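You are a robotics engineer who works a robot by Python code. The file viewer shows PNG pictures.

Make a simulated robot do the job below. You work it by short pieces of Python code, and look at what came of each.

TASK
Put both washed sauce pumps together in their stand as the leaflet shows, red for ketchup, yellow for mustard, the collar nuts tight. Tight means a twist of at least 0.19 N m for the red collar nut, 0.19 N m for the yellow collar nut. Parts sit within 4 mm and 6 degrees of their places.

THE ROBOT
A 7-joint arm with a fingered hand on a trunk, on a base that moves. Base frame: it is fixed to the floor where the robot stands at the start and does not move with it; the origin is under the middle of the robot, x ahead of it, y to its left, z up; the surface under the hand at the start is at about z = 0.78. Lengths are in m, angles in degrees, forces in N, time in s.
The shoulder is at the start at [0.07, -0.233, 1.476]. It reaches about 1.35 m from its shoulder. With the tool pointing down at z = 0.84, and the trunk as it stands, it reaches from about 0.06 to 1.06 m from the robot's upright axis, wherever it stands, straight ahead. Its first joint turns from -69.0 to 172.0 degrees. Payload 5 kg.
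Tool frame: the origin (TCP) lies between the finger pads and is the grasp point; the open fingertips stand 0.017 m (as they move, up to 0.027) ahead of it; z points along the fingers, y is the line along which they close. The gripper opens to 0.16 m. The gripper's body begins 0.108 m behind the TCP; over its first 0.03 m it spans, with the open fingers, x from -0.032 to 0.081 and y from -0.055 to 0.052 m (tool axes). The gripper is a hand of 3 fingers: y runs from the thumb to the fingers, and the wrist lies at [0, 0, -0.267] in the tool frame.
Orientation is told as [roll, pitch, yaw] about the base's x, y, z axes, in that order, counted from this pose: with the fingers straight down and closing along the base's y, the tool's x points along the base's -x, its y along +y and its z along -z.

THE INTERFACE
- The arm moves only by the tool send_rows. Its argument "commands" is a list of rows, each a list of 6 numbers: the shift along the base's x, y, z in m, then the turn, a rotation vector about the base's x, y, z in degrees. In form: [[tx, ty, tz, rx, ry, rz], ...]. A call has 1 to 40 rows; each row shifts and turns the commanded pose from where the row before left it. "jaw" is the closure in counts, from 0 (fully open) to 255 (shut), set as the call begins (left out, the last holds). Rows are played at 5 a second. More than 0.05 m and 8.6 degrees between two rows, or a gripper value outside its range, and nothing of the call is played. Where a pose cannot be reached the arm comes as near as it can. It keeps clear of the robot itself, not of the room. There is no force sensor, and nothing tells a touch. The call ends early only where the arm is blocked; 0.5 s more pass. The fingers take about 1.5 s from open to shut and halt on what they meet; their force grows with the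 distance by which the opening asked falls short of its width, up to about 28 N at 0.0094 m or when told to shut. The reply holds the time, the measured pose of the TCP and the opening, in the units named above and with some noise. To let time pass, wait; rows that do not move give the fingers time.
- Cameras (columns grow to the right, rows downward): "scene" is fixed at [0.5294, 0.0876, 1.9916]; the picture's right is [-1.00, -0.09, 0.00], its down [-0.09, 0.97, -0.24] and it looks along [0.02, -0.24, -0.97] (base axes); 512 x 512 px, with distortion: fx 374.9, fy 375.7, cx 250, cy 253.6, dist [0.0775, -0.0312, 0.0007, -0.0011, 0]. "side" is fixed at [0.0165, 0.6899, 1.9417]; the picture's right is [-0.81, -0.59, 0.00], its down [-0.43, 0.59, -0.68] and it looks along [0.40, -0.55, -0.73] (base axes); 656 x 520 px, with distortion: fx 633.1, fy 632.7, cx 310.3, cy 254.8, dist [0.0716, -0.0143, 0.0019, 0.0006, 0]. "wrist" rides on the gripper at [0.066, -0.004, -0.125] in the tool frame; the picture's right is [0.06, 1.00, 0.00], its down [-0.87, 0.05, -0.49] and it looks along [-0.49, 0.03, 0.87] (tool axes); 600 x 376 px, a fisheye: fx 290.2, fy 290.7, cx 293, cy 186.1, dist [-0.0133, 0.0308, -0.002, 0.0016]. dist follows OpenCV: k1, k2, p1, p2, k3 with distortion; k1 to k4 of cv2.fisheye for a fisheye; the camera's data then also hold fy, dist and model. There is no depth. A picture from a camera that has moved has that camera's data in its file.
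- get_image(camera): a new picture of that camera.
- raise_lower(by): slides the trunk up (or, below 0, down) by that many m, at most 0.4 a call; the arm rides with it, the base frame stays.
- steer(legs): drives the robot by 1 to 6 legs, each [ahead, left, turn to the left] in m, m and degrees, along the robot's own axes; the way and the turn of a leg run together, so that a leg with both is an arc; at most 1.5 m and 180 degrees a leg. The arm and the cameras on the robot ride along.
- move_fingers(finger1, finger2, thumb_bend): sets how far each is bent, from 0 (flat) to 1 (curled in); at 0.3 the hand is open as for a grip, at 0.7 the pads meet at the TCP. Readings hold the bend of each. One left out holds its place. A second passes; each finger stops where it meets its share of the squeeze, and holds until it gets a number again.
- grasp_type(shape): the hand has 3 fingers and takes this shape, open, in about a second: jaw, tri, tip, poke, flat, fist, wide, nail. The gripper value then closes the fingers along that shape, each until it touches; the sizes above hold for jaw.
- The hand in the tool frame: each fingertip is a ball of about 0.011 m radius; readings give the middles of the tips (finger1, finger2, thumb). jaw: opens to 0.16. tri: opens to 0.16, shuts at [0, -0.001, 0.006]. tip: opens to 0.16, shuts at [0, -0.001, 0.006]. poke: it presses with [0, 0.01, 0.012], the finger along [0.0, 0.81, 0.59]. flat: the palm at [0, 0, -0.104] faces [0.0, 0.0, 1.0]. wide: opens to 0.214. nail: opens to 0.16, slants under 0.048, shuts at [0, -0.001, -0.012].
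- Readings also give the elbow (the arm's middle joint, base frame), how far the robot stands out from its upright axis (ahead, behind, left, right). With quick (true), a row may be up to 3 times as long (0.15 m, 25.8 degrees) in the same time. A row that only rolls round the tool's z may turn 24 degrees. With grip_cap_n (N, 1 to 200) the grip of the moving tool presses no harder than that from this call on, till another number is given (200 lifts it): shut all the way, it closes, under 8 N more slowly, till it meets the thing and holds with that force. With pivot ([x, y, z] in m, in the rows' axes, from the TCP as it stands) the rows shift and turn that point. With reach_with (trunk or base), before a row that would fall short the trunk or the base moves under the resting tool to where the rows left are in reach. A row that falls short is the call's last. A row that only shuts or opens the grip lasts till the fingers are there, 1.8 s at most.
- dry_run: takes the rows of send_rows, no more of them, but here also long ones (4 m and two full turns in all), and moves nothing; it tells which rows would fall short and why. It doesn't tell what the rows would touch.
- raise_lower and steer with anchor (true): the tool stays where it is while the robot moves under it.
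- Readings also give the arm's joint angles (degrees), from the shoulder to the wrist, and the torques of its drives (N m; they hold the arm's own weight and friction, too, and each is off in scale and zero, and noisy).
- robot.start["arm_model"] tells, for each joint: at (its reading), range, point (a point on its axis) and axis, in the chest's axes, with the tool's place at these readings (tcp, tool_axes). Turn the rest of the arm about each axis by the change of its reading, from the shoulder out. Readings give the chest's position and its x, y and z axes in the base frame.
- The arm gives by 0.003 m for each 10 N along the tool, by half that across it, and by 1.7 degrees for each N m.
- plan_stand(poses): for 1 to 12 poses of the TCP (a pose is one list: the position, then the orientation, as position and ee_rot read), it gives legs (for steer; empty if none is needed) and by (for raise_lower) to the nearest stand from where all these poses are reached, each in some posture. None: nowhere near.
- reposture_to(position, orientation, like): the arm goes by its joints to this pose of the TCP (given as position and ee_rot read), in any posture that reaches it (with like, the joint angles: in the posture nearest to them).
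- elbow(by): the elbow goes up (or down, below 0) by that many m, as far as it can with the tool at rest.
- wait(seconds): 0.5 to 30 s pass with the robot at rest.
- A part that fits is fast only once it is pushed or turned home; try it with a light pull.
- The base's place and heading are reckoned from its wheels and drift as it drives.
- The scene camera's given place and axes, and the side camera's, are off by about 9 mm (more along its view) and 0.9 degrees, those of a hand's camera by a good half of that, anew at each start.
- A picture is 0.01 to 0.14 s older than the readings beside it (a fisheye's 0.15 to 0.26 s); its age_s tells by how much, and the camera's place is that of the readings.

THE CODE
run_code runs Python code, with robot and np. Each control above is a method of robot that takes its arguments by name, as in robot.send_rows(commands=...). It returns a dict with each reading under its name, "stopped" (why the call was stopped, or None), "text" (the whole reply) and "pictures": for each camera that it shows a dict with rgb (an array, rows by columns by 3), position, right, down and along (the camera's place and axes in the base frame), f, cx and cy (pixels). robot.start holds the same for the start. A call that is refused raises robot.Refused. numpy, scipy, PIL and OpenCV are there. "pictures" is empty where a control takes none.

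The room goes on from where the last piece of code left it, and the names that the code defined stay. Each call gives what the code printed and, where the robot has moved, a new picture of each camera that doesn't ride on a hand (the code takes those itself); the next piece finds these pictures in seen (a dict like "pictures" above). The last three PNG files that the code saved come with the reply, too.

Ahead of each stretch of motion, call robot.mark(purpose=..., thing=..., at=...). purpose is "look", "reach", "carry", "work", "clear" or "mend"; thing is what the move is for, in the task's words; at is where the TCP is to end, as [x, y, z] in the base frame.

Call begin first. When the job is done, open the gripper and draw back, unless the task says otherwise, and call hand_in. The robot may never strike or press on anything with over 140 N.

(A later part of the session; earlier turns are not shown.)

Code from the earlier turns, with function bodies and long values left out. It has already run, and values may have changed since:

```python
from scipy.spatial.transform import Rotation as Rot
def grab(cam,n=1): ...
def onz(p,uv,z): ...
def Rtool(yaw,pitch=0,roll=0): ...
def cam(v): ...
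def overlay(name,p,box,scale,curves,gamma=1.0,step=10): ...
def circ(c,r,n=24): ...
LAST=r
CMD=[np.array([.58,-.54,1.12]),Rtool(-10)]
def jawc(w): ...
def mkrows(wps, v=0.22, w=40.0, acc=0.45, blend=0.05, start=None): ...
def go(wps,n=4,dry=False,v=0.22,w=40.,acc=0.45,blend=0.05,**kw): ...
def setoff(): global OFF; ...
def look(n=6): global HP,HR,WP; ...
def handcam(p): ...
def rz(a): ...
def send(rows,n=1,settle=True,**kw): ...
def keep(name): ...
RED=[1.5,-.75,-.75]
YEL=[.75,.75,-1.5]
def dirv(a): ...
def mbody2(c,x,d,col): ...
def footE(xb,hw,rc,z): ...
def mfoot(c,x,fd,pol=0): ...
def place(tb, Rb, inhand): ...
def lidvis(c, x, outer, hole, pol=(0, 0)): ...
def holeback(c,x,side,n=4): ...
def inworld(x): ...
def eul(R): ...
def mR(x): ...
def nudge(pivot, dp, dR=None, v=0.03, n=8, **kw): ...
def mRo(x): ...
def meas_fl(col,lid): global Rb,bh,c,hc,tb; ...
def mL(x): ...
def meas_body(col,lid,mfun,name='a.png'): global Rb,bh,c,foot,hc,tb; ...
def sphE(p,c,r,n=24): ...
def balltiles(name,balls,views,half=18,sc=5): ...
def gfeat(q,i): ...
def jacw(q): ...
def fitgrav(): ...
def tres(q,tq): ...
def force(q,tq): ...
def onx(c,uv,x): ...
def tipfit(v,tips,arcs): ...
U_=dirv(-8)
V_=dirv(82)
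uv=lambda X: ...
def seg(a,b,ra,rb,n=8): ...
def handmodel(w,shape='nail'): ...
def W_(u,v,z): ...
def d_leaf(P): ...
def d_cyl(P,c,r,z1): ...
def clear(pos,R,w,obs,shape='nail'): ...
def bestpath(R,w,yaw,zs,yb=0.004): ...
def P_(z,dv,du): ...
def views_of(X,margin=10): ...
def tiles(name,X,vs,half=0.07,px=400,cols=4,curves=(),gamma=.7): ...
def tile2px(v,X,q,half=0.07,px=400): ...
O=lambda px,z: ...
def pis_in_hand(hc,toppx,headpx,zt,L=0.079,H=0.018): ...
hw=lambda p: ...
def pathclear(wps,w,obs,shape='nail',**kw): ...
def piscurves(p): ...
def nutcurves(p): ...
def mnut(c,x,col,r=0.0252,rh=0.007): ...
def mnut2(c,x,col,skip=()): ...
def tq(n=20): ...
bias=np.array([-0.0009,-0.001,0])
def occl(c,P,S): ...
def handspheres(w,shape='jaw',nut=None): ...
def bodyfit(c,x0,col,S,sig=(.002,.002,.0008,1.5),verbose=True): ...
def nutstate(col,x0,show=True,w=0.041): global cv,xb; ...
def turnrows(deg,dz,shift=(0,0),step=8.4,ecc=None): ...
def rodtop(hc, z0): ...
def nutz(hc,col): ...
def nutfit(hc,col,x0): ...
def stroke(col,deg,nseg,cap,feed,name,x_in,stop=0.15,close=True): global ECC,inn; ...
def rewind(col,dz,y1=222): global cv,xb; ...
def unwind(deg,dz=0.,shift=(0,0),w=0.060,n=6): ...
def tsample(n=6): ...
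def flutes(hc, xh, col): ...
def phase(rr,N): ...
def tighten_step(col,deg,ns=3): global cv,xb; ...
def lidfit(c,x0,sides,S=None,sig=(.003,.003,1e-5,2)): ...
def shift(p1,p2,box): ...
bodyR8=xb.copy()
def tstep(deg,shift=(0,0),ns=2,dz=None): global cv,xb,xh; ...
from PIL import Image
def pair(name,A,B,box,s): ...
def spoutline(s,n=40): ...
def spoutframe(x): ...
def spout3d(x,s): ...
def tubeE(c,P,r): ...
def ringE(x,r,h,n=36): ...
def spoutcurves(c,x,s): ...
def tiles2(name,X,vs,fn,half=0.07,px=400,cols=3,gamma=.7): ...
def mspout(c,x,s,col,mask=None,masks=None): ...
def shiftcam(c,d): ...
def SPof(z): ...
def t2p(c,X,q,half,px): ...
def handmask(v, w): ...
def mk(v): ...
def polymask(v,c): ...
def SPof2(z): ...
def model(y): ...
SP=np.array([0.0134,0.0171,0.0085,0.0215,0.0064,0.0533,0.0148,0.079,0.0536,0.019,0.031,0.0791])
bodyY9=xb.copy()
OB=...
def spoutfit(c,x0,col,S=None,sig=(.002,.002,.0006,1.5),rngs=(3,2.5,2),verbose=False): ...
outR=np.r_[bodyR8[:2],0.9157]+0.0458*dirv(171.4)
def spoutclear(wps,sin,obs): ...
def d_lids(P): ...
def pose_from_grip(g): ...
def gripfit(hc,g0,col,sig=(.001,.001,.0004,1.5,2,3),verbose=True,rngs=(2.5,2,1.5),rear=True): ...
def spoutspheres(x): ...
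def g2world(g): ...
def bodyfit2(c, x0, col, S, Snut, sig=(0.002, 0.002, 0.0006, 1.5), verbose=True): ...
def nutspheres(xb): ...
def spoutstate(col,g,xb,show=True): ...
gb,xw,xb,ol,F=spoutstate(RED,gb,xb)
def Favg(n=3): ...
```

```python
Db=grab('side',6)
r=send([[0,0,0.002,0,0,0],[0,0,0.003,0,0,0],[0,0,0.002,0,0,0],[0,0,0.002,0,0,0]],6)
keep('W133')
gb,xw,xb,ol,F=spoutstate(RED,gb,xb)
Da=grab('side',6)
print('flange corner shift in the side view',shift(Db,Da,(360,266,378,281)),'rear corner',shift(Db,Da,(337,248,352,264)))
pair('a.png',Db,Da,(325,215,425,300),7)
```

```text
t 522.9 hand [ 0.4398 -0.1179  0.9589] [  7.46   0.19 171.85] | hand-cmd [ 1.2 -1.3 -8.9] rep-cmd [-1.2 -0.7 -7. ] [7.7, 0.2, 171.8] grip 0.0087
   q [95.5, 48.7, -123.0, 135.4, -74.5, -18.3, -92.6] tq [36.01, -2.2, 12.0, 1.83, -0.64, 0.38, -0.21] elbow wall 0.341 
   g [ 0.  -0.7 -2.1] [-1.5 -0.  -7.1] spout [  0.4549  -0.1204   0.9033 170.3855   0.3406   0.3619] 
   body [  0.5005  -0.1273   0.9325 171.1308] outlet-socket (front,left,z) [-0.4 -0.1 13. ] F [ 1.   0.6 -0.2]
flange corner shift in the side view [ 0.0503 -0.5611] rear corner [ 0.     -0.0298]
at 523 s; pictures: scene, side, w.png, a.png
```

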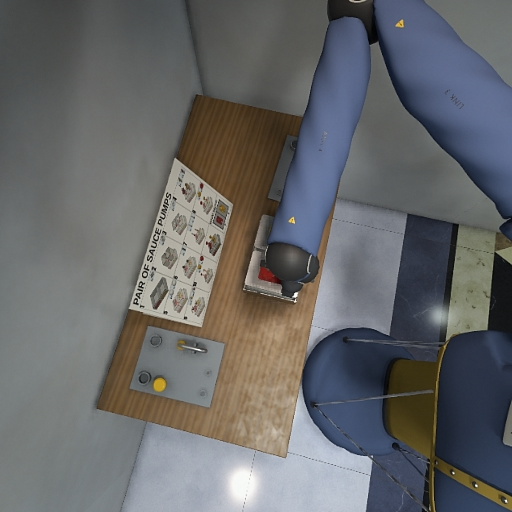

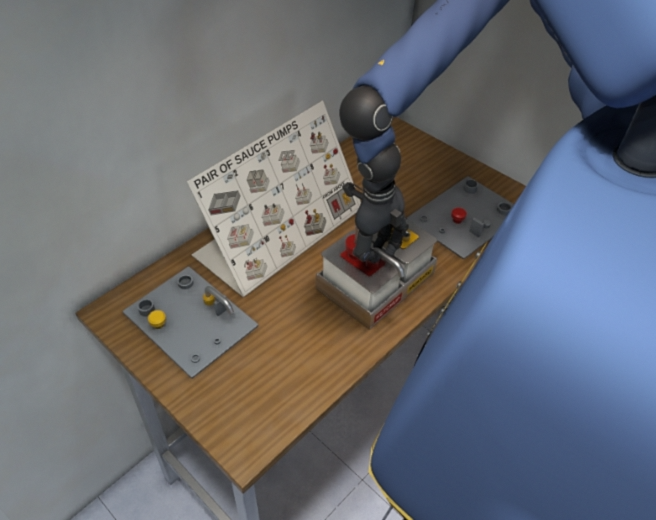

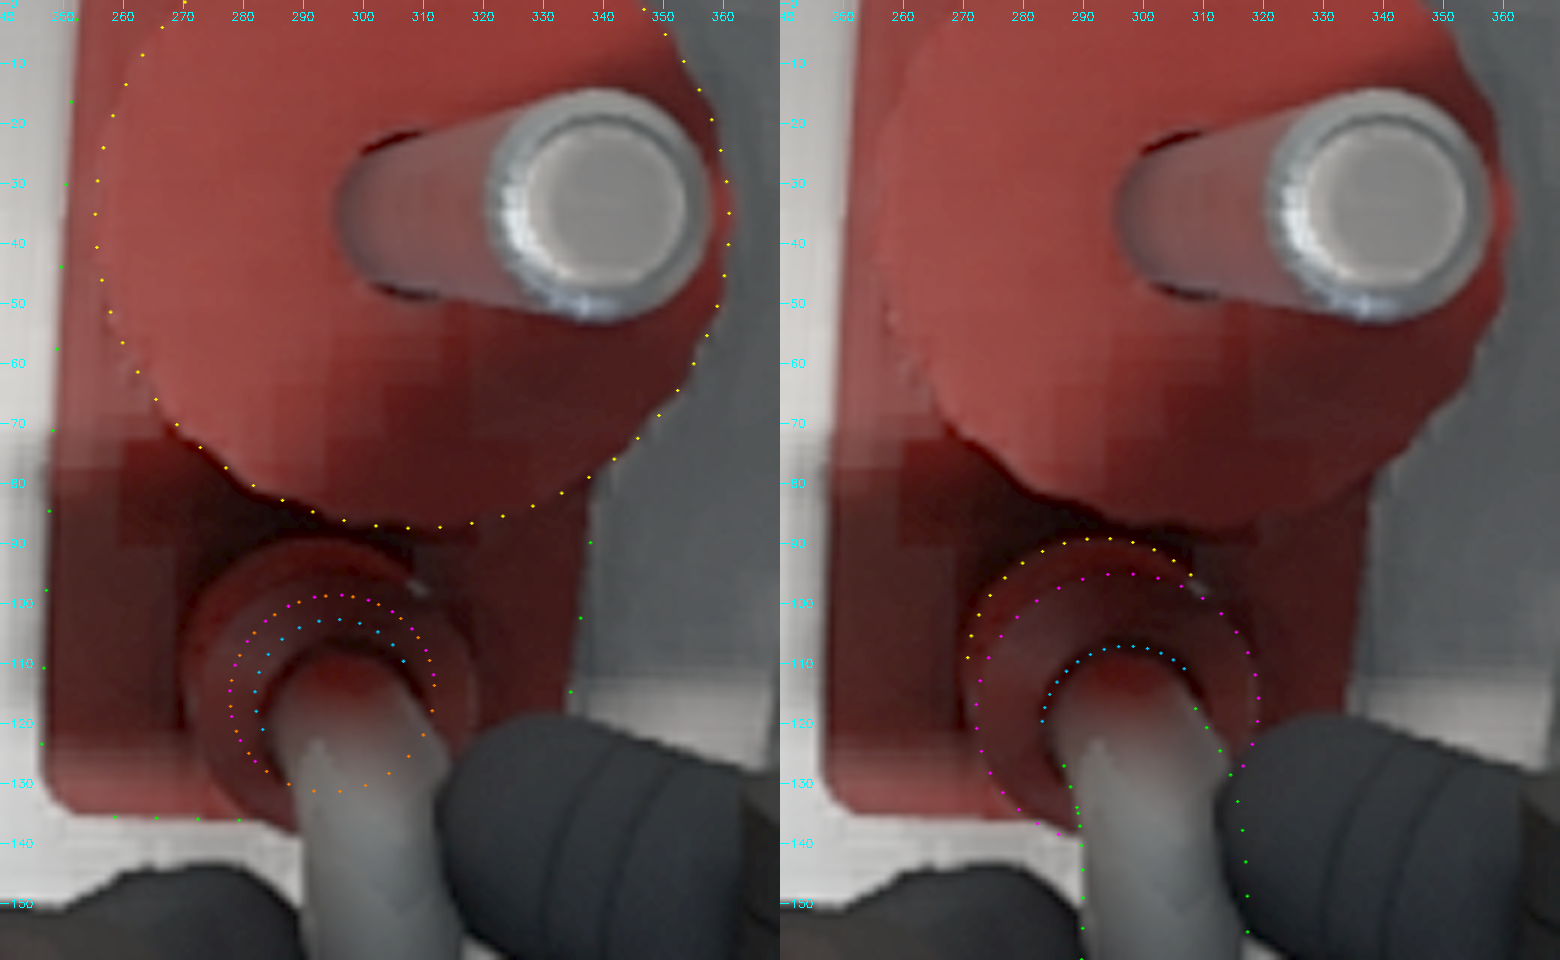

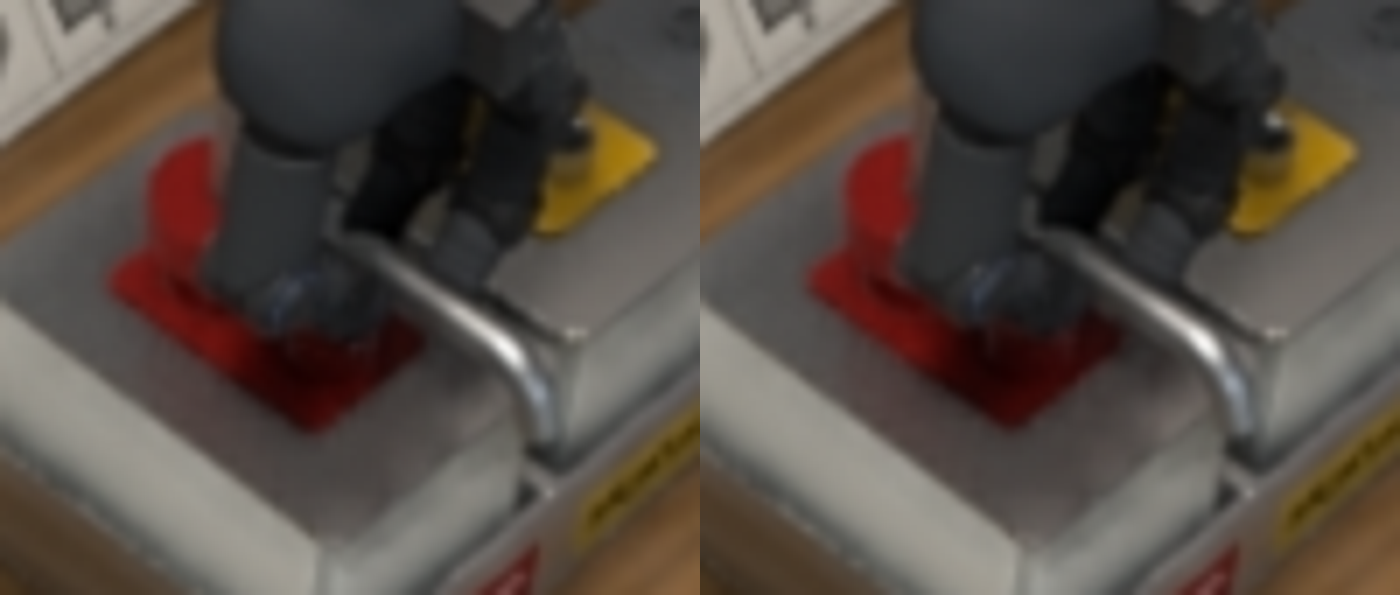

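```python
gRfinal=gb.copy();bodyR9=xb.copy()
r=send([[0,0,-0.002,0,0,0]],1,settle=False)
OFF=np.array([-0.0003,-0.0008,-0.0075])
xsY=np.array([0.7425,0.104,0.783,172.5])
gY=xsY[:3]+dirv(xsY[3])*0.0145+[0,0,0.0595]
p0=CMD[0]+OFF
wp1=[(p0+[0,0,0.02],CMD[1],0.08),(p0+[0,0.006,0.07],172.)]
wp2=[(np.array([0.60,0.11,1.03]),172.5),(gY+V_*0.012+[0,0,0.09],172.5),(gY+V_*0.002+[0,0,0.033],172.5,0.12)]
OB['rodR']=lambda P:d_cyl(P,bodyR8[:2],0.006,0.992)
print(pathclear(wp1+wp2,0.034,OB,'jaw'),clear(gY,Rtool(172.5),0.034,OB,'jaw'),clear(gY,Rtool(172.5),0.009,OB,'jaw'))
```

```text
t 523.4 hand [ 0.4384 -0.1183  0.9581] [  7.46   0.3  171.78] | hand-cmd [-0.1 -1.7 -7.7] rep-cmd [-0.7 -1.3 -6.2] [7.7, 0.3, 171.8] grip 0.0088
   q [95.4, 48.7, -123.1, 135.4, -74.4, -18.5, -92.7] tq [36.79, -0.88, 12.51, 1.33, -0.46, -0.17, -0.41] elbow wall 0.340 
{'rodY': 64.4, 'nutY': 65.3, 'rodR': 28.7, 'leaf': 13.1, 'lids': 39.7, 'nutR': 22.5} {'rodY': 344.4, 'nutY': 325.2, 'rodR': 251.9, 'leaf': -1.2, 'lids': 164.7, 'nutR': 232.7} {'rodY': 349.7, 'nutY': 330.5, 'rodR': 256.4, 'leaf': 2.4, 'lids': 169.3, 'nutR': 237.2}
at 523 s; pictures: scene, side
```

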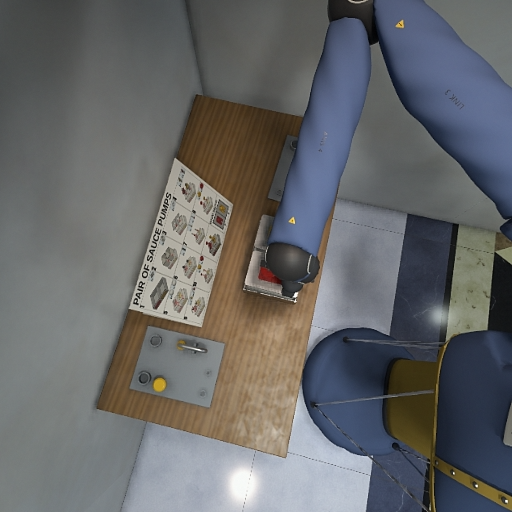

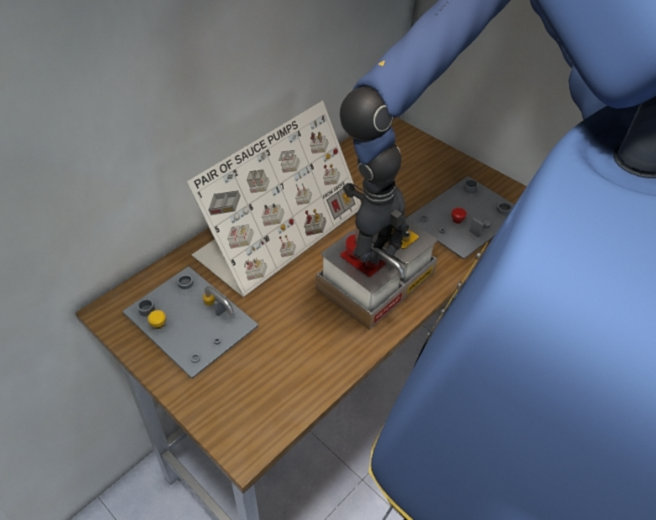

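```python
def Rroll(yaw,a): # hand at yaw, its top leaning a degrees toward the thumb side
    return Rot.from_rotvec(dirv(yaw)*np.radians(a)).as_matrix()@Rtool(yaw)
print(np.degrees(Rot.from_matrix(Rroll(172,7.5)@CMD[1].T).as_rotvec()))
pipeY=xsY[:3]+[0,0,0.0535]
for a in (0,5,7,9,11):
    for xx in (0.0145,0.0165):
        R_=Rroll(172.5,a);g_=pipeY+dirv(172.5)*xx-R_@np.array([0,-0.0005,0.0055])
        print(a,xx,[clear(g_,R_,w,{'leaf':d_leaf},'jaw')['leaf'] for w in (0.030,0.009)])
```

```text
[ 0.0023 -0.1797 -0.495 ]
0 0.0145 [-1.0, 1.9]
0 0.0165 [0.4, 3.3]
5 0.0145 [3.8, 6.9]
5 0.0165 [5.1, 8.2]
7 0.0145 [5.8, 9.0]
7 0.0165 [7.1, 10.3]
9 0.0145 [7.9, 11.2]
9 0.0165 [9.1, 12.4]
11 0.0145 [10.0, 13.5]
11 0.0165 [11.2, 14.6]
at 523 s; pictures: none, as the robot has not moved
```

```python
RY=Rroll(172.5,7.5);gY=pipeY+dirv(172.5)*0.0155-RY@np.array([0,-0.0005,0.0055])
p0=CMD[0]+OFF
wp1=[(p0+[0,0.002,0.02],CMD[1],0.08),(p0+[0,0.010,0.07],CMD[1])]
wp2=[(np.array([0.60,0.11,1.03]),RY),(gY+V_*0.014+[0,0,0.09],RY),(gY+V_*0.004+[0,0,0.033],RY,0.12)]
print(gY,pathclear(wp1+wp2+[(gY,RY)],0.031,OB,'jaw'))
robot.mark(purpose="clear",thing="red spout",at=[float(a) for a in wp1[-1][0]])
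rows=np.vstack([np.zeros((2,6)),mkrows([(np.array(x[0])-OFF,)+tuple(x[1:]) for x in wp1])])
r=send(rows,3,settle=False,jaw=jawc(0.031))
keep('W134')
robot.mark(purpose="reach",thing="yellow spout",at=[float(a) for a in gY])
r=go(wp2,6)
keep('W135')
c=cam(WP);xs=spoutfit(c,xsY,YEL,handspheres(0.031),verbose=True)
edge=np.array([W_(0.677+t*0.1495,0.1435,0.782+t*0.265) for t in np.linspace(0,0.7,30)])
overlay('w.png',c,(180,0,480,290),3.6,spoutcurves(c,xs,SP)+[edge],0.7)
```

```text
[0.7272 0.1062 0.842 ] {'rodY': 65.3, 'nutY': 66.8, 'rodR': 29.8, 'leaf': 6.8, 'lids': 40.0, 'nutR': 21.7}
t 526.1 hand [ 0.4386 -0.1077  1.0275] [  7.29  -0.07 171.92] | hand-cmd [ 0.  -1.1 -8.3] rep-cmd [-0.7 -0.8 -6.8] [7.3, -0.2, 171.8] grip 0.03
   q [105.2, 47.4, -124.3, 139.8, -74.8, -10.2, -88.6] tq [34.69, -6.7, 11.45, -0.4, -0.68, 0.17, -0.24] elbow wall 0.350 
t 530.4 hand [0.7316 0.1122 0.8732] [  7.38  -0.08 171.97] | hand-cmd [ 3.6  1.2 -9.3] rep-cmd [ 3.4  1.6 -8.7] [7.3, -0.2, 171.8] grip 0.03
   q [91.5, 13.1, -123.5, 90.5, -64.3, -0.3, -99.9] tq [53.02, 1.03, 14.79, -4.22, -0.6, 0.1, -0.28] elbow wall 0.653 
fit [  0.7441   0.1051   0.7835 172.5657] n [47, 8, 10, 12] med res 0.21 sd [0.0002 0.0001 0.0006 0.0933]
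at 530 s; pictures: scene, side, w.png
```

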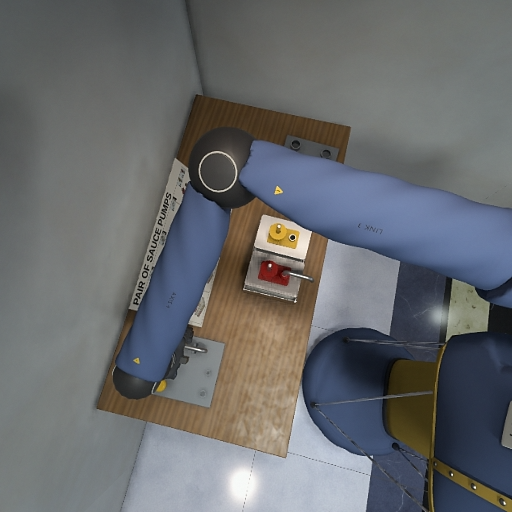

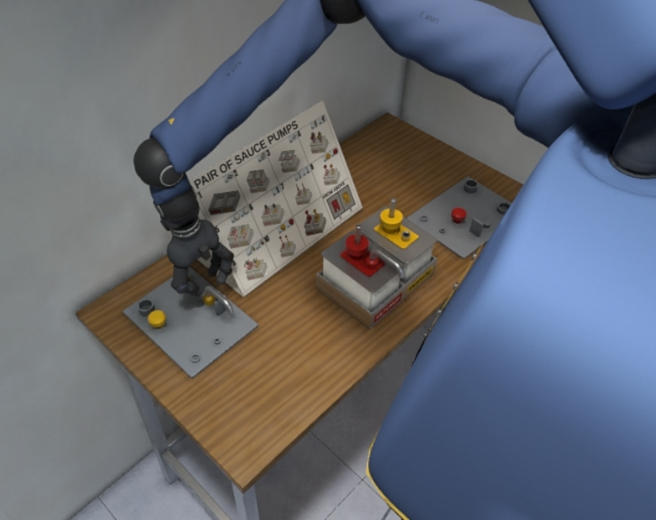

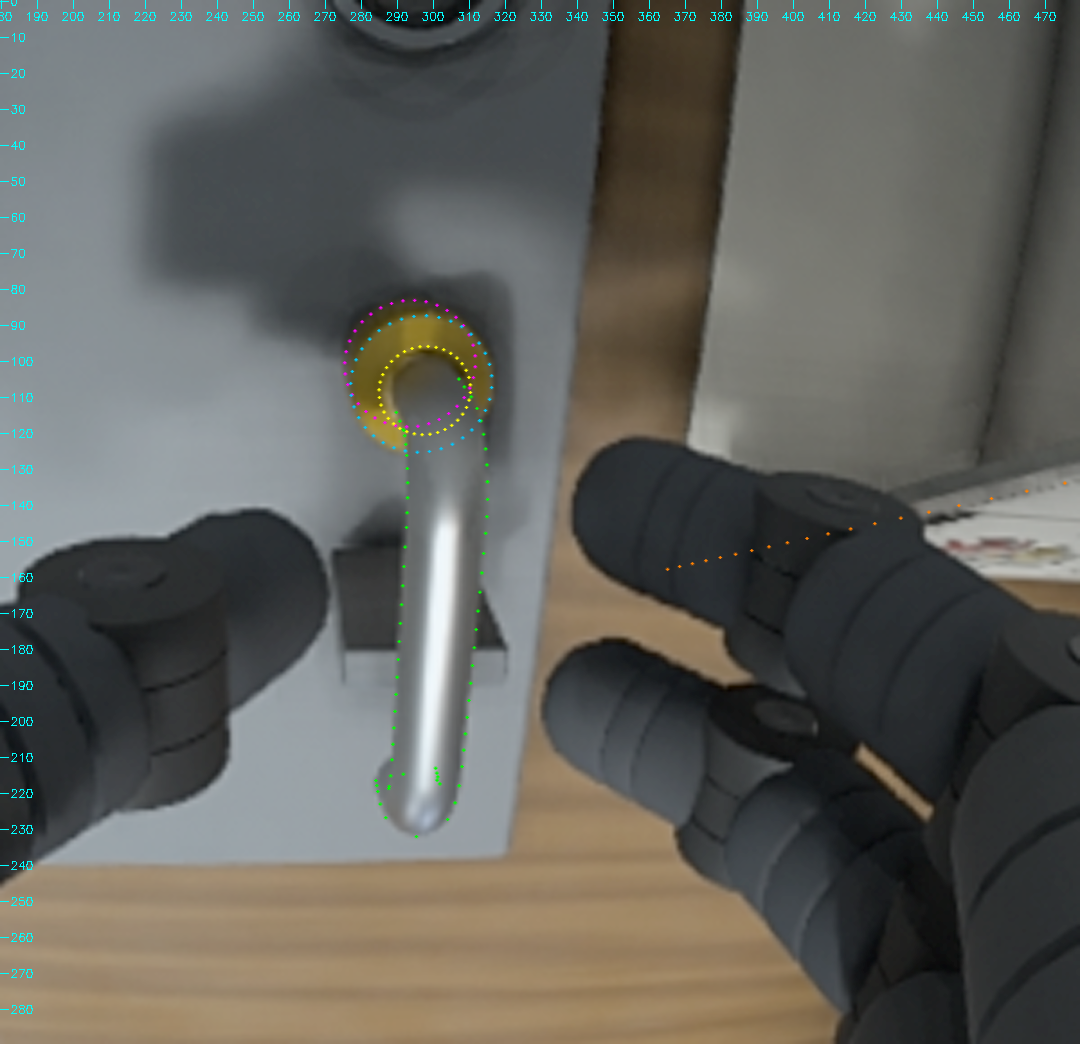

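```python
o,R=spoutframe(xs)
print('wall',[((onz(c,q,0.783+0.047)-o)@R*1000).round(1) for q in [(275,179.5),(320,180.5)]])
pipeY=np.r_[xs[:2],0.783+0.0535]-rz(172.5)@bias
gY=pipeY+dirv(172.5)*0.0155-RY@np.array([0,-0.0005,0.0055])+[0,0,0.0005]
setoff();print(gY,pathclear([(gY,RY)],0.031,{'leaf':d_leaf},'jaw'))
r=go([(gY,RY)],6,v=0.06)
keep('W136')
c=cam(WP);xs2=spoutfit(c,xs,YEL,handspheres(0.031),verbose=True);Rh=HR@np.diag([-1,1,-1.])
o,R=spoutframe(xs2);print('pipe point in hand',(Rh.T@(o+R@[0.015,0,0.0535]-HP)*1000).round(1),clear(HP,HR,0.031,{'leaf':d_leaf},'jaw'))
overlay('w.png',c,(200,40,420,280),4.5,spoutcurves(c,xs2,SP),0.7)
```

```text
wall [array([[ 40.2, -15.2,  46.5]]), array([[41.2, 14.2, 46.5]])]
[0.7277 0.1065 0.8425] {'leaf': 6.8}
t 532.2 hand [0.725  0.1043 0.8444] [  7.41  -0.14 171.87] | hand-cmd [ 0.9 -1.  -7.4] rep-cmd [-0.4  1.1 -6.3] [7.3, -0.2, 171.8] grip 0.03
   q [89.5, 13.3, -124.4, 89.6, -62.9, -1.8, -100.7] tq [53.07, 0.56, 13.09, -3.21, -0.63, 0.01, -0.29] elbow wall 0.654 
fit [  0.7434   0.1038   0.7844 172.4341] n [44, 10, 10, 14] med res 0.27 sd [0.0002 0.0001 0.0005 0.0959]
pipe point in hand [-3.3 -2.8 -6.2] {'leaf': 7.2}
at 532 s; pictures: scene, side, w.png
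```

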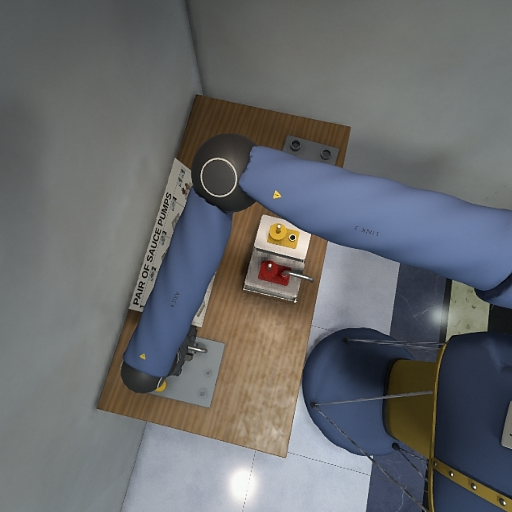

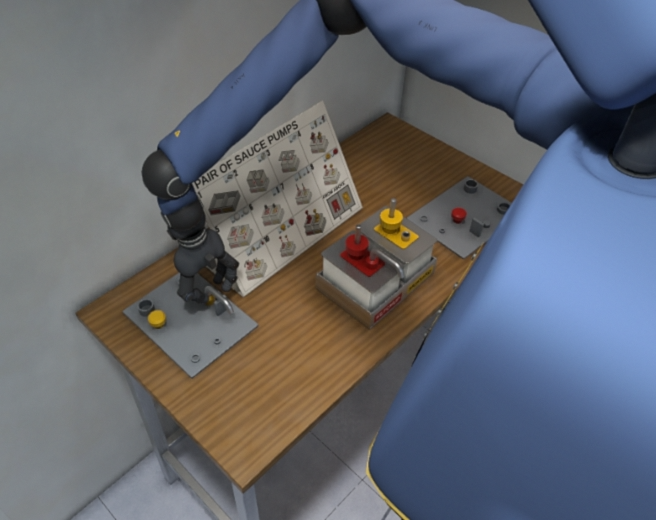

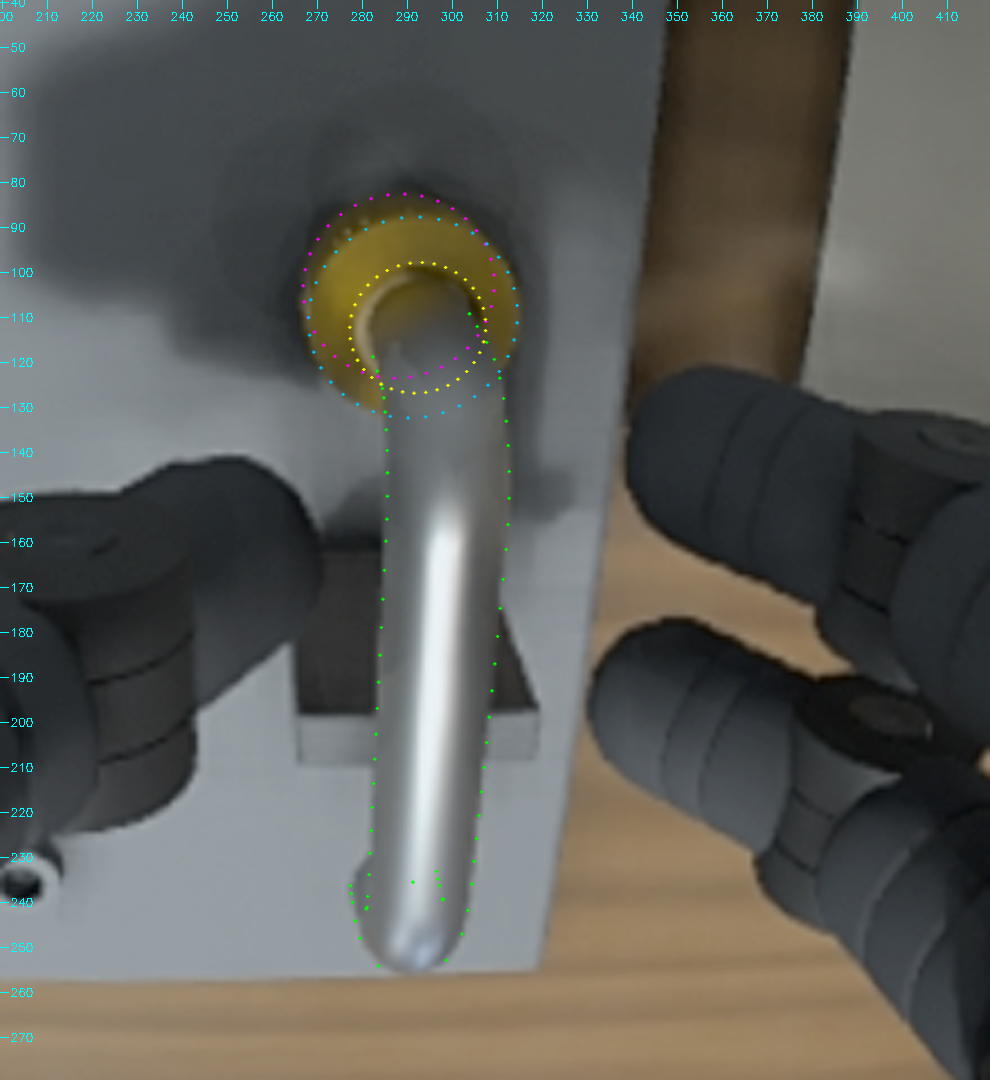

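```python
r=send([np.r_[(V_*0.0013+U_*0.0007)[:2],-0.001,0,0,0]],1,settle=False)
r=send([[0]*6],6,jaw=255,grip_cap_n=28)
print(np.array(LAST['fingertips'])*1000)
keep('W137')
hc=handcam(WP);gy,cvg=gripfit(hc,np.array([-0.002,-0.001,-0.005,0.3,0,-7.5]),YEL,rngs=(4,2.5,1.5))
print(g2world(gy))
overlay('w.png',hc,(200,40,420,280),4.5,cvg,0.7)
```

```text
t 532.8 hand [0.724  0.1065 0.843 ] [  7.32  -0.17 171.9 ] | hand-cmd [-1.  -0.  -7.8] rep-cmd [-1.1 -0.3 -5.4] [7.3, -0.2, 171.8] grip 0.03
   q [89.4, 13.1, -124.4, 89.4, -62.9, -1.7, -100.7] tq [52.68, 0.44, 13.47, -4.11, -0.75, 0.02, -0.22] elbow wall 0.652 
t 534.6 hand [0.7242 0.1063 0.843 ] [  7.39  -0.12 171.9 ] | hand-cmd [-0.8 -0.2 -7.8] rep-cmd [-0.9 -0.4 -5.5] [7.4, -0.1, 171.8] grip 0.0077
   q [89.5, 13.1, -124.4, 89.4, -62.9, -1.8, -100.7] tq [52.98, -0.05, 14.19, -2.79, -0.22, 0.4, -0.35] elbow wall 0.653 
[[ 14.8  13.3   6. ]
 [-15.2  13.3   5.7]
 [ -0.3 -15.7   3.8]]
fit [ -0.0027  -0.0007  -0.0039  -1.3062  -0.4139 -10.1505] n [36, 26, 13, 13] med res 0.20 sd [0.0003 0.0001 0.0004 0.0974 0.3729 0.1575]
[  0.7417   0.1063   0.7855 170.6226  -0.361   -2.7608]
at 535 s; pictures: scene, side, w.png
```

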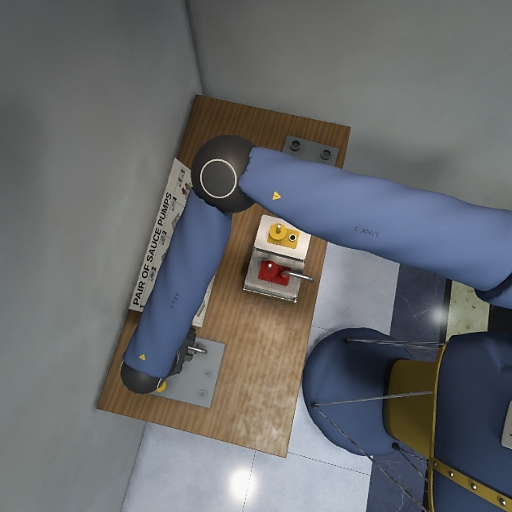

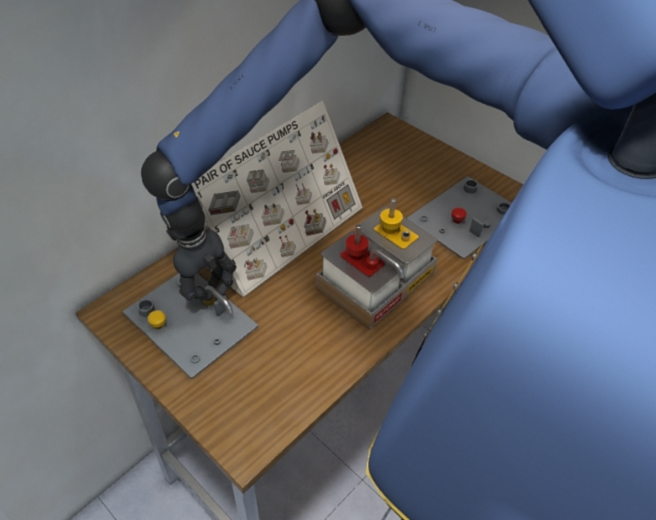

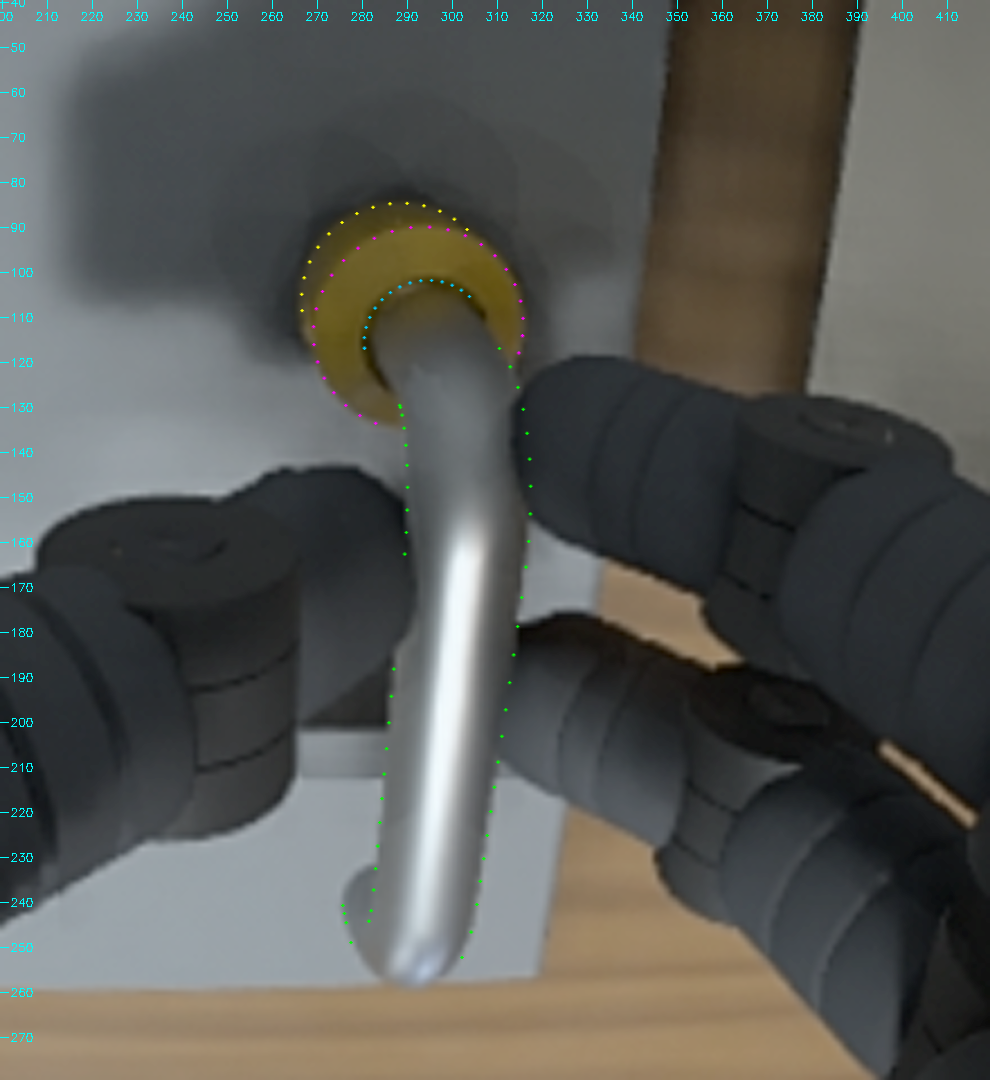

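```python
print(bodyY9)
bY=bodyY9.copy();bY[:3]-=rz(77.3)@bias;bY[2]=0.932
outY=np.r_[bY[:2],0.9157]+0.0458*dirv(bY[3])
ge=gy.copy();ge[5]=-13;ge[2]=-0.0045
RP=Rroll(bY[3]+1.6,13);Rh=RP@np.diag([-1,1,-1.])
hov=outY+[0,0,0.016]+dirv(171)*0.0005-Rh@(pose_from_grip(ge)[:3]-bias)
setoff();OFF=np.array([-0.0003,-0.0006,OFF[2]]);p0=CMD[0]+OFF
wps=[(p0+V_*0.004+[0,0,0.035],CMD[1],0.08),(np.array([0.655,0.135,0.96]),RY),(np.array([0.55,0.03,1.075]),RP),(np.array([0.432,-0.215,1.075]),RP),(hov+[0,0,0.025],RP,0.12),(hov,RP,0.06)]
spR=spout3d(np.r_[outR[:2],0.9015,170.6],SP)
OB['spoutR']=lambda P: np.min(np.linalg.norm(P[:,None]-spR[None],axis=2),axis=1)-0.0065
print(hov,pathclear(wps,0.009,OB,'jaw'))
def spoutclear(wps,g,obs):
    rows=mkrows([(np.array(x[0],float)-OFF,)+tuple(x[1:]) for x in wps]);p=CMD[0].copy();R=CMD[1].copy();out={};S=spoutspheres(pose_from_grip(g))
    for r_ in rows:
        for k in range(2):
            p=p+r_[:3]/2;R=Rot.from_rotvec(np.radians(r_[3:]/2)).as_matrix()@R;P=p+OFF+S[:,:3]@(R@np.diag([-1,1,-1.])).T
            for n,f in obs.items(): out[n]=min(out.get(n,1e9),round(float((f(P)-S[:,3]).min()*1000),1))
    return out
print(spoutclear(wps,ge,OB))
go(wps,dry=True)
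```

```text
[  0.4838  -0.2421   0.9319 170.8092]
[ 0.421  -0.2298  0.9896] {'rodY': 33.3, 'nutY': 42.5, 'rodR': 65.3, 'leaf': 13.4, 'lids': 67.2, 'nutR': 84.4, 'spoutR': 67.5}
{'rodY': 23.0, 'nutY': 6.7, 'rodR': 23.9, 'leaf': 55.8, 'lids': 28.5, 'nutR': 75.9, 'spoutR': 66.7}
22 rows every row is in reach
fingertips at the last pose, as now bent (base frame): [[0.434, -0.245, 0.989], [0.404, -0.241, 0.989], [0.423, -0.215, 0.984]]
at 535 s; pictures: scene, side
```

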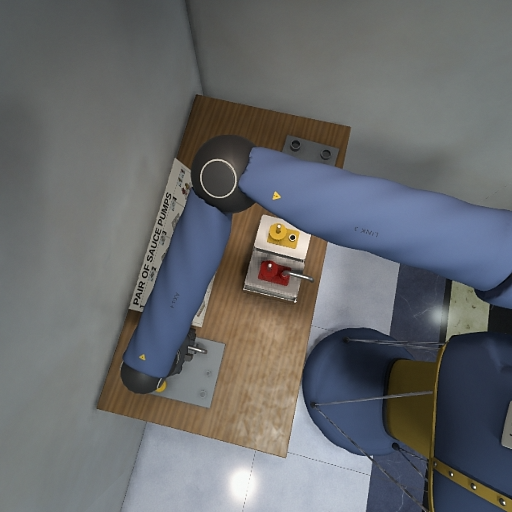

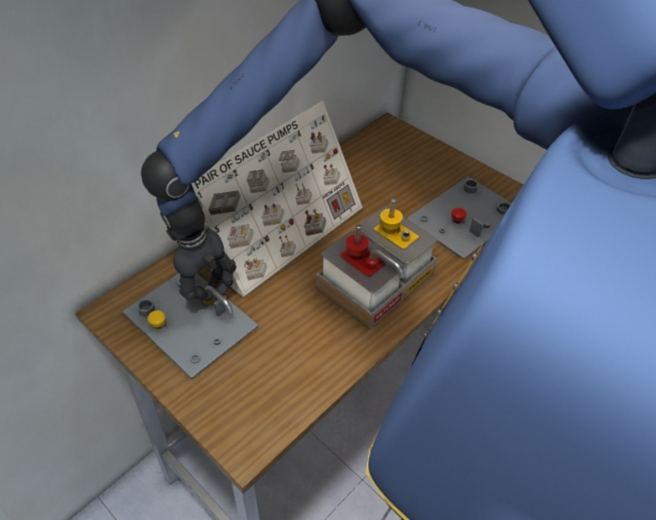

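```python
wps[0]=(p0+V_*0.005+[0,0,0.05],CMD[1],0.09);wps[1]=(np.array([0.655,0.135,0.975]),RY)
robot.mark(purpose="carry",thing="yellow spout",at=[float(a) for a in hov-[0,0,0.030]])
r=go(wps,6)
keep('W138')
hc=handcam(WP);c=cam(WP)
A=overlay(None,hc,(240,0,370,280),4,spoutcurves(hc,pose_from_grip(ge),SP),0.6);B=overlay(None,c,(240,0,370,280),4,[circ(outY+rz(172)@bias,0.0099),circ(np.r_[bY[:2],0.939]+rz(172)@bias,0.0252,48)],0.6);Image.fromarray(np.hstack([A,B])).save('w.png')
```

```text
t 540.4 hand [ 0.421  -0.2301  0.9909] [ 12.76   0.29 171.94] | hand-cmd [-0.3 -0.9 -6.4] rep-cmd [-0.2 -0.3 -4.6] [12.9, 0.3, 171.9] grip 0.0074
   q [108.2, 56.7, -135.8, 136.0, -74.1, -17.4, -102.1] tq [31.49, -8.36, 10.55, -0.13, -0.95, 0.12, -0.31] elbow wall 0.281
at 540 s; pictures: scene, side, w.png
```

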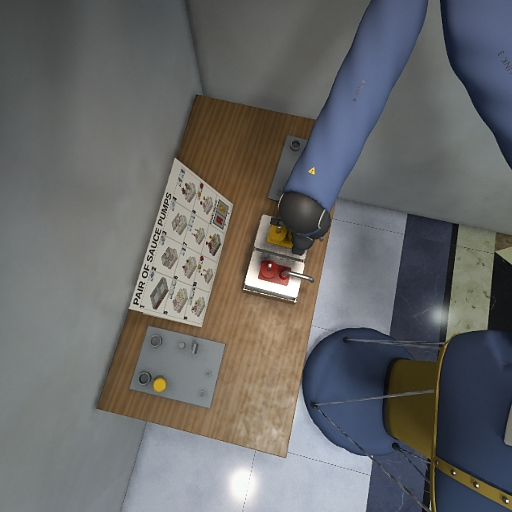

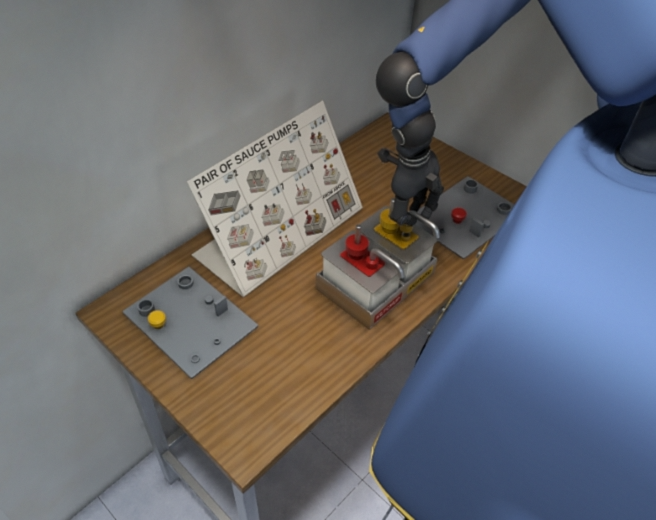

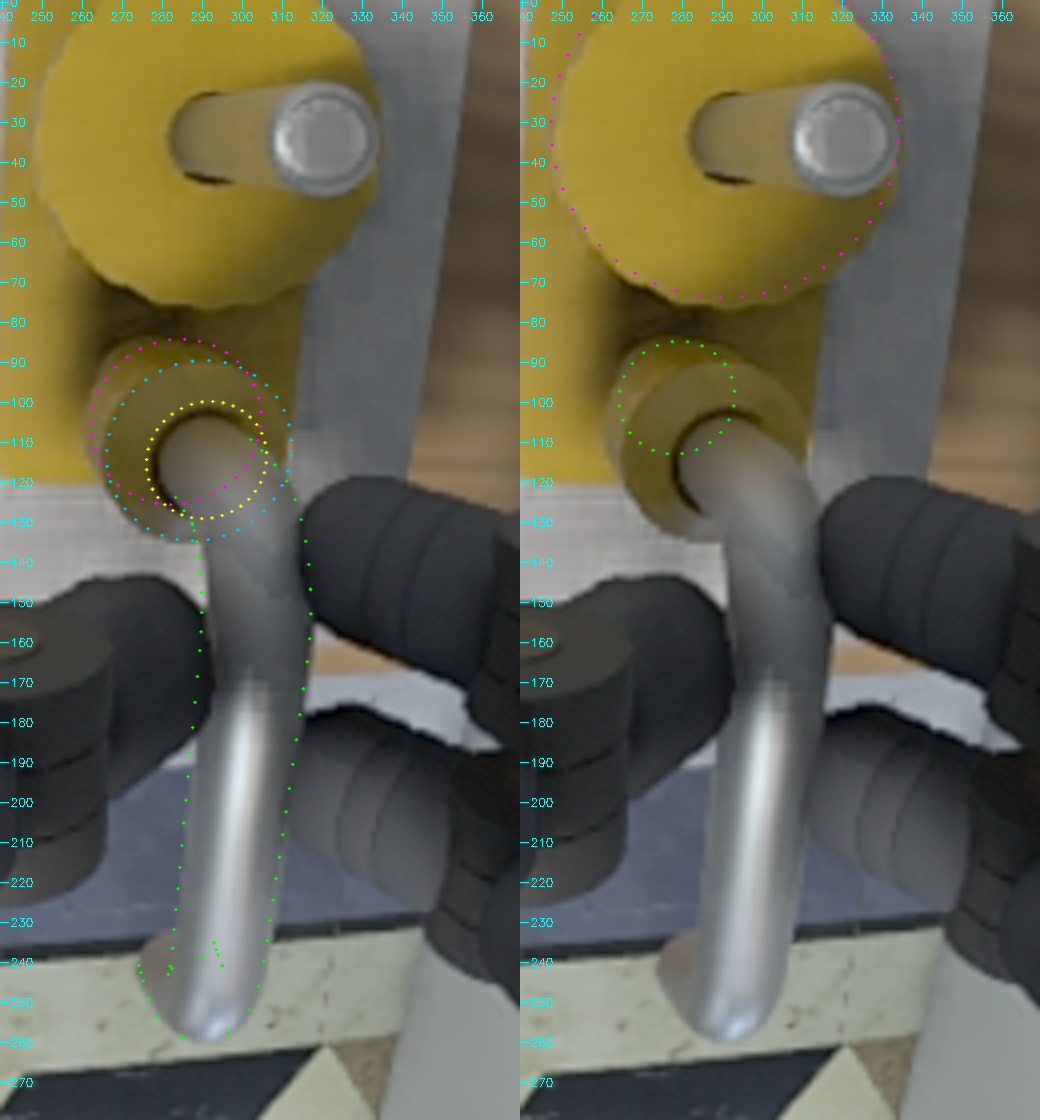

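```python
xb=bY+np.r_[rz(172)@bias,0]
gy,xw,xb,ol,F=spoutstate(YEL,ge+[0,0,0,0,0,-1],xb)
gy,xw,xb,ol,F=spoutstate(YEL,gy,xb)
dR=rz(171.3)@spoutframe(np.r_[0,0,0,xw[3],0,xw[5]])[1].T
print(np.degrees(Rot.from_matrix(dR).as_rotvec()))
r=nudge(xw[:3],ol+[0,0,0.005]-xw[:3],dR,v=0.03)
keep('W139')
gy,xw,xb,ol,F=spoutstate(YEL,gy,xb)
```

```text
g [-3.3 -0.1 -4.1] [ -1.9  -1.9 -15. ] spout [  0.4383  -0.2317   0.9331 170.1971  -1.1808  -2.2547] 
   body [  0.4824  -0.2405   0.933  171.0769] outlet-socket (front,left,z) [  0.8   1.8 -16.5] F [1.1 1.8 3.5]
   g [-3.4 -0.1 -4. ] [ -1.9  -2.  -15. ] spout [  0.4382  -0.2317   0.9332 170.2036  -1.2975  -2.218 ] 
   body [  0.4825  -0.2404   0.9332 171.1131] outlet-socket (front,left,z) [  0.7   1.8 -16.3] F [1.1 1.8 3.5]
[-2.1892  0.3565  1.0962]
t 541.9 hand [ 0.4209 -0.2316  0.978 ] [ 15.     0.17 172.98] | hand-cmd [ 0.3 -2.6 -8.1] rep-cmd [ 2.  -0.9 -5.7] [14.9, 0.1, 172.9] grip 0.0074
   q [106.4, 54.4, -136.3, 135.4, -74.8, -19.2, -100.7] tq [32.8, -6.74, 11.06, 0.79, -1.1, -0.08, -0.43] elbow wall 0.298 
   g [-2.1  0.3 -3.7] [ -1.7  -0.1 -15.5] spout [  0.4382  -0.2349   0.9212 171.3361   0.5467  -0.5162] 
   body [  0.4833  -0.2412   0.9329 171.3274] outlet-socket (front,left,z) [ 0.3 -0.6 -4.6] F [0.7 2.  2.1]
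at 542 s; pictures: scene, side, w.png
```

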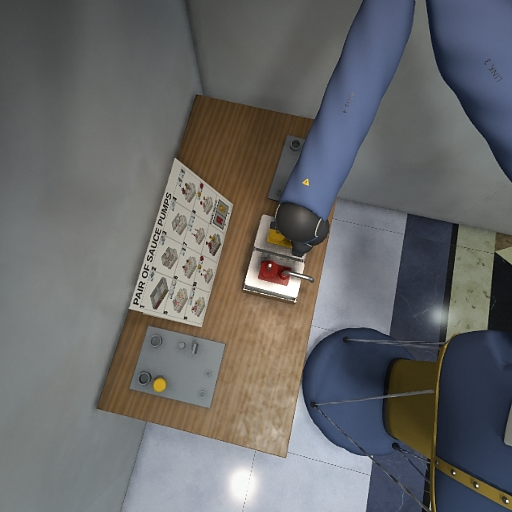

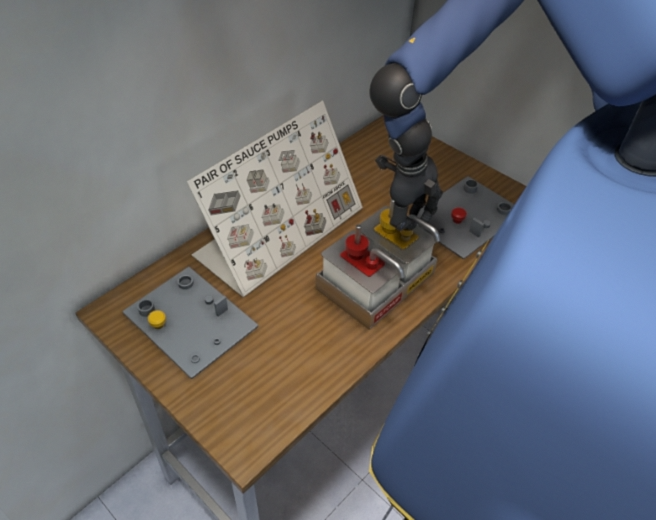

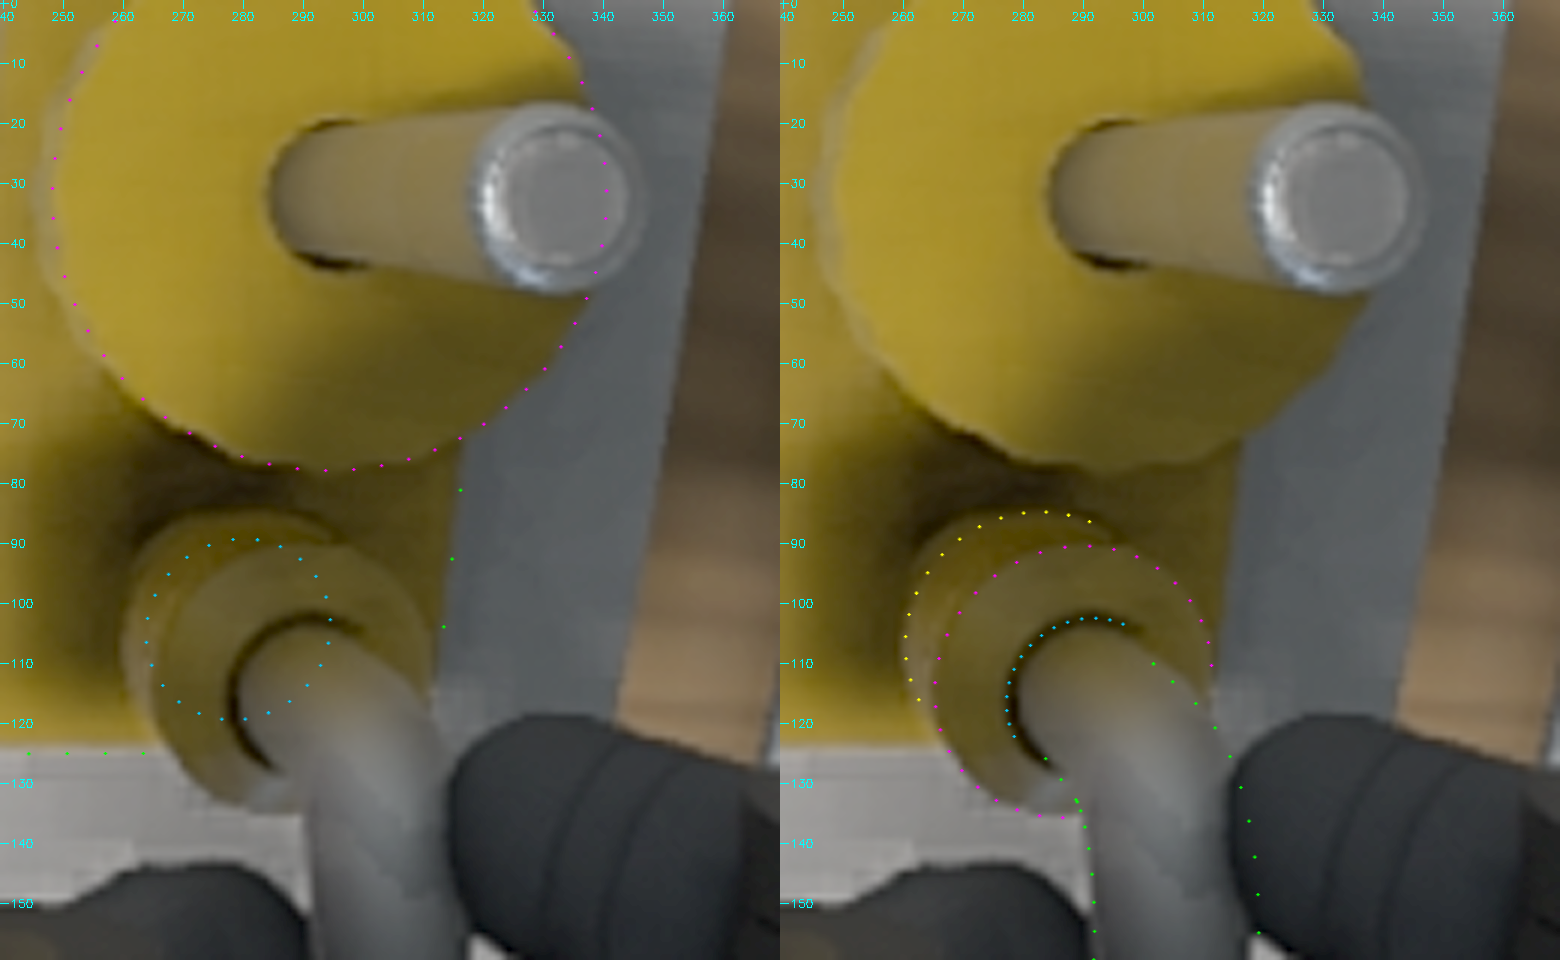

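```python
f_=dirv(171.3)*0.0004
r=send([[f_[0],f_[1]+0.0002,-0.002,0,0,0],[0,0,-0.003,0,0,0],[0,0,-0.003,0,0,0],[0,0,-0.003,0,0,0],[0,0,-0.002,0,0,0]],6)
keep('W140')
gy,xw,xb,ol,F=spoutstate(YEL,gy,xb)
if F[2]<7 and (ol-xw[:3])[2]>0.006:
    robot.mark(purpose="work",thing="yellow spout",at=[float(a) for a in HP-[0,0,0.007]])
    dz=0.0125-(ol-xw[:3])[2]+0.0065
    r=send([[0,0,-dz/5,0,0,0]]*5,6)
    keep('W141')
    gy,xw,xb,ol,F=spoutstate(YEL,gy,xb)
```

```text
t 543.8 hand [ 0.4199 -0.2312  0.9653] [ 14.92   0.17 172.96] | hand-cmd [-0.3 -2.5 -7.7] rep-cmd [-0.1 -1.1 -6. ] [14.9, 0.1, 172.9] grip 0.0074
   q [105.8, 53.7, -137.5, 134.9, -73.3, -20.2, -100.9] tq [33.4, -5.99, 10.6, 1.46, -1.14, 0.09, -0.42] elbow wall 0.302 
   g [-2.   0.2 -3.5] [ -1.6   0.2 -15.3] spout [  0.4374  -0.2345   0.9087 171.3886   0.8054  -0.3847] 
   body [  0.4832  -0.2416   0.9324 170.9213] outlet-socket (front,left,z) [-0.5 -0.3  7.4] F [1.3 1.8 1.2]
t 545.8 hand [ 0.4193 -0.2292  0.9575] [ 14.95   0.23 173.06] | hand-cmd [-0.9 -0.5 -4. ] rep-cmd [-0.9 -0.7 -2.1] [15.1, 0.3, 173.0] grip 0.0077
   q [104.8, 53.4, -137.5, 134.3, -72.9, -20.9, -101.0] tq [30.44, -5.91, 9.3, -0.46, 0.68, -0.37, -0.37] elbow wall 0.305 
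   g [-1.4  0.2 -3.2] [ -1.1   1.8 -14.5] spout [  0.4375  -0.2333   0.9016 171.975    2.3123   0.4886] 
   body [  0.4828  -0.24     0.9321 170.5851] outlet-socket (front,left,z) [-0.  -0.8 14.1] F [-1.7  0.5 13.6]
at 546 s; pictures: scene, side, w.png
```

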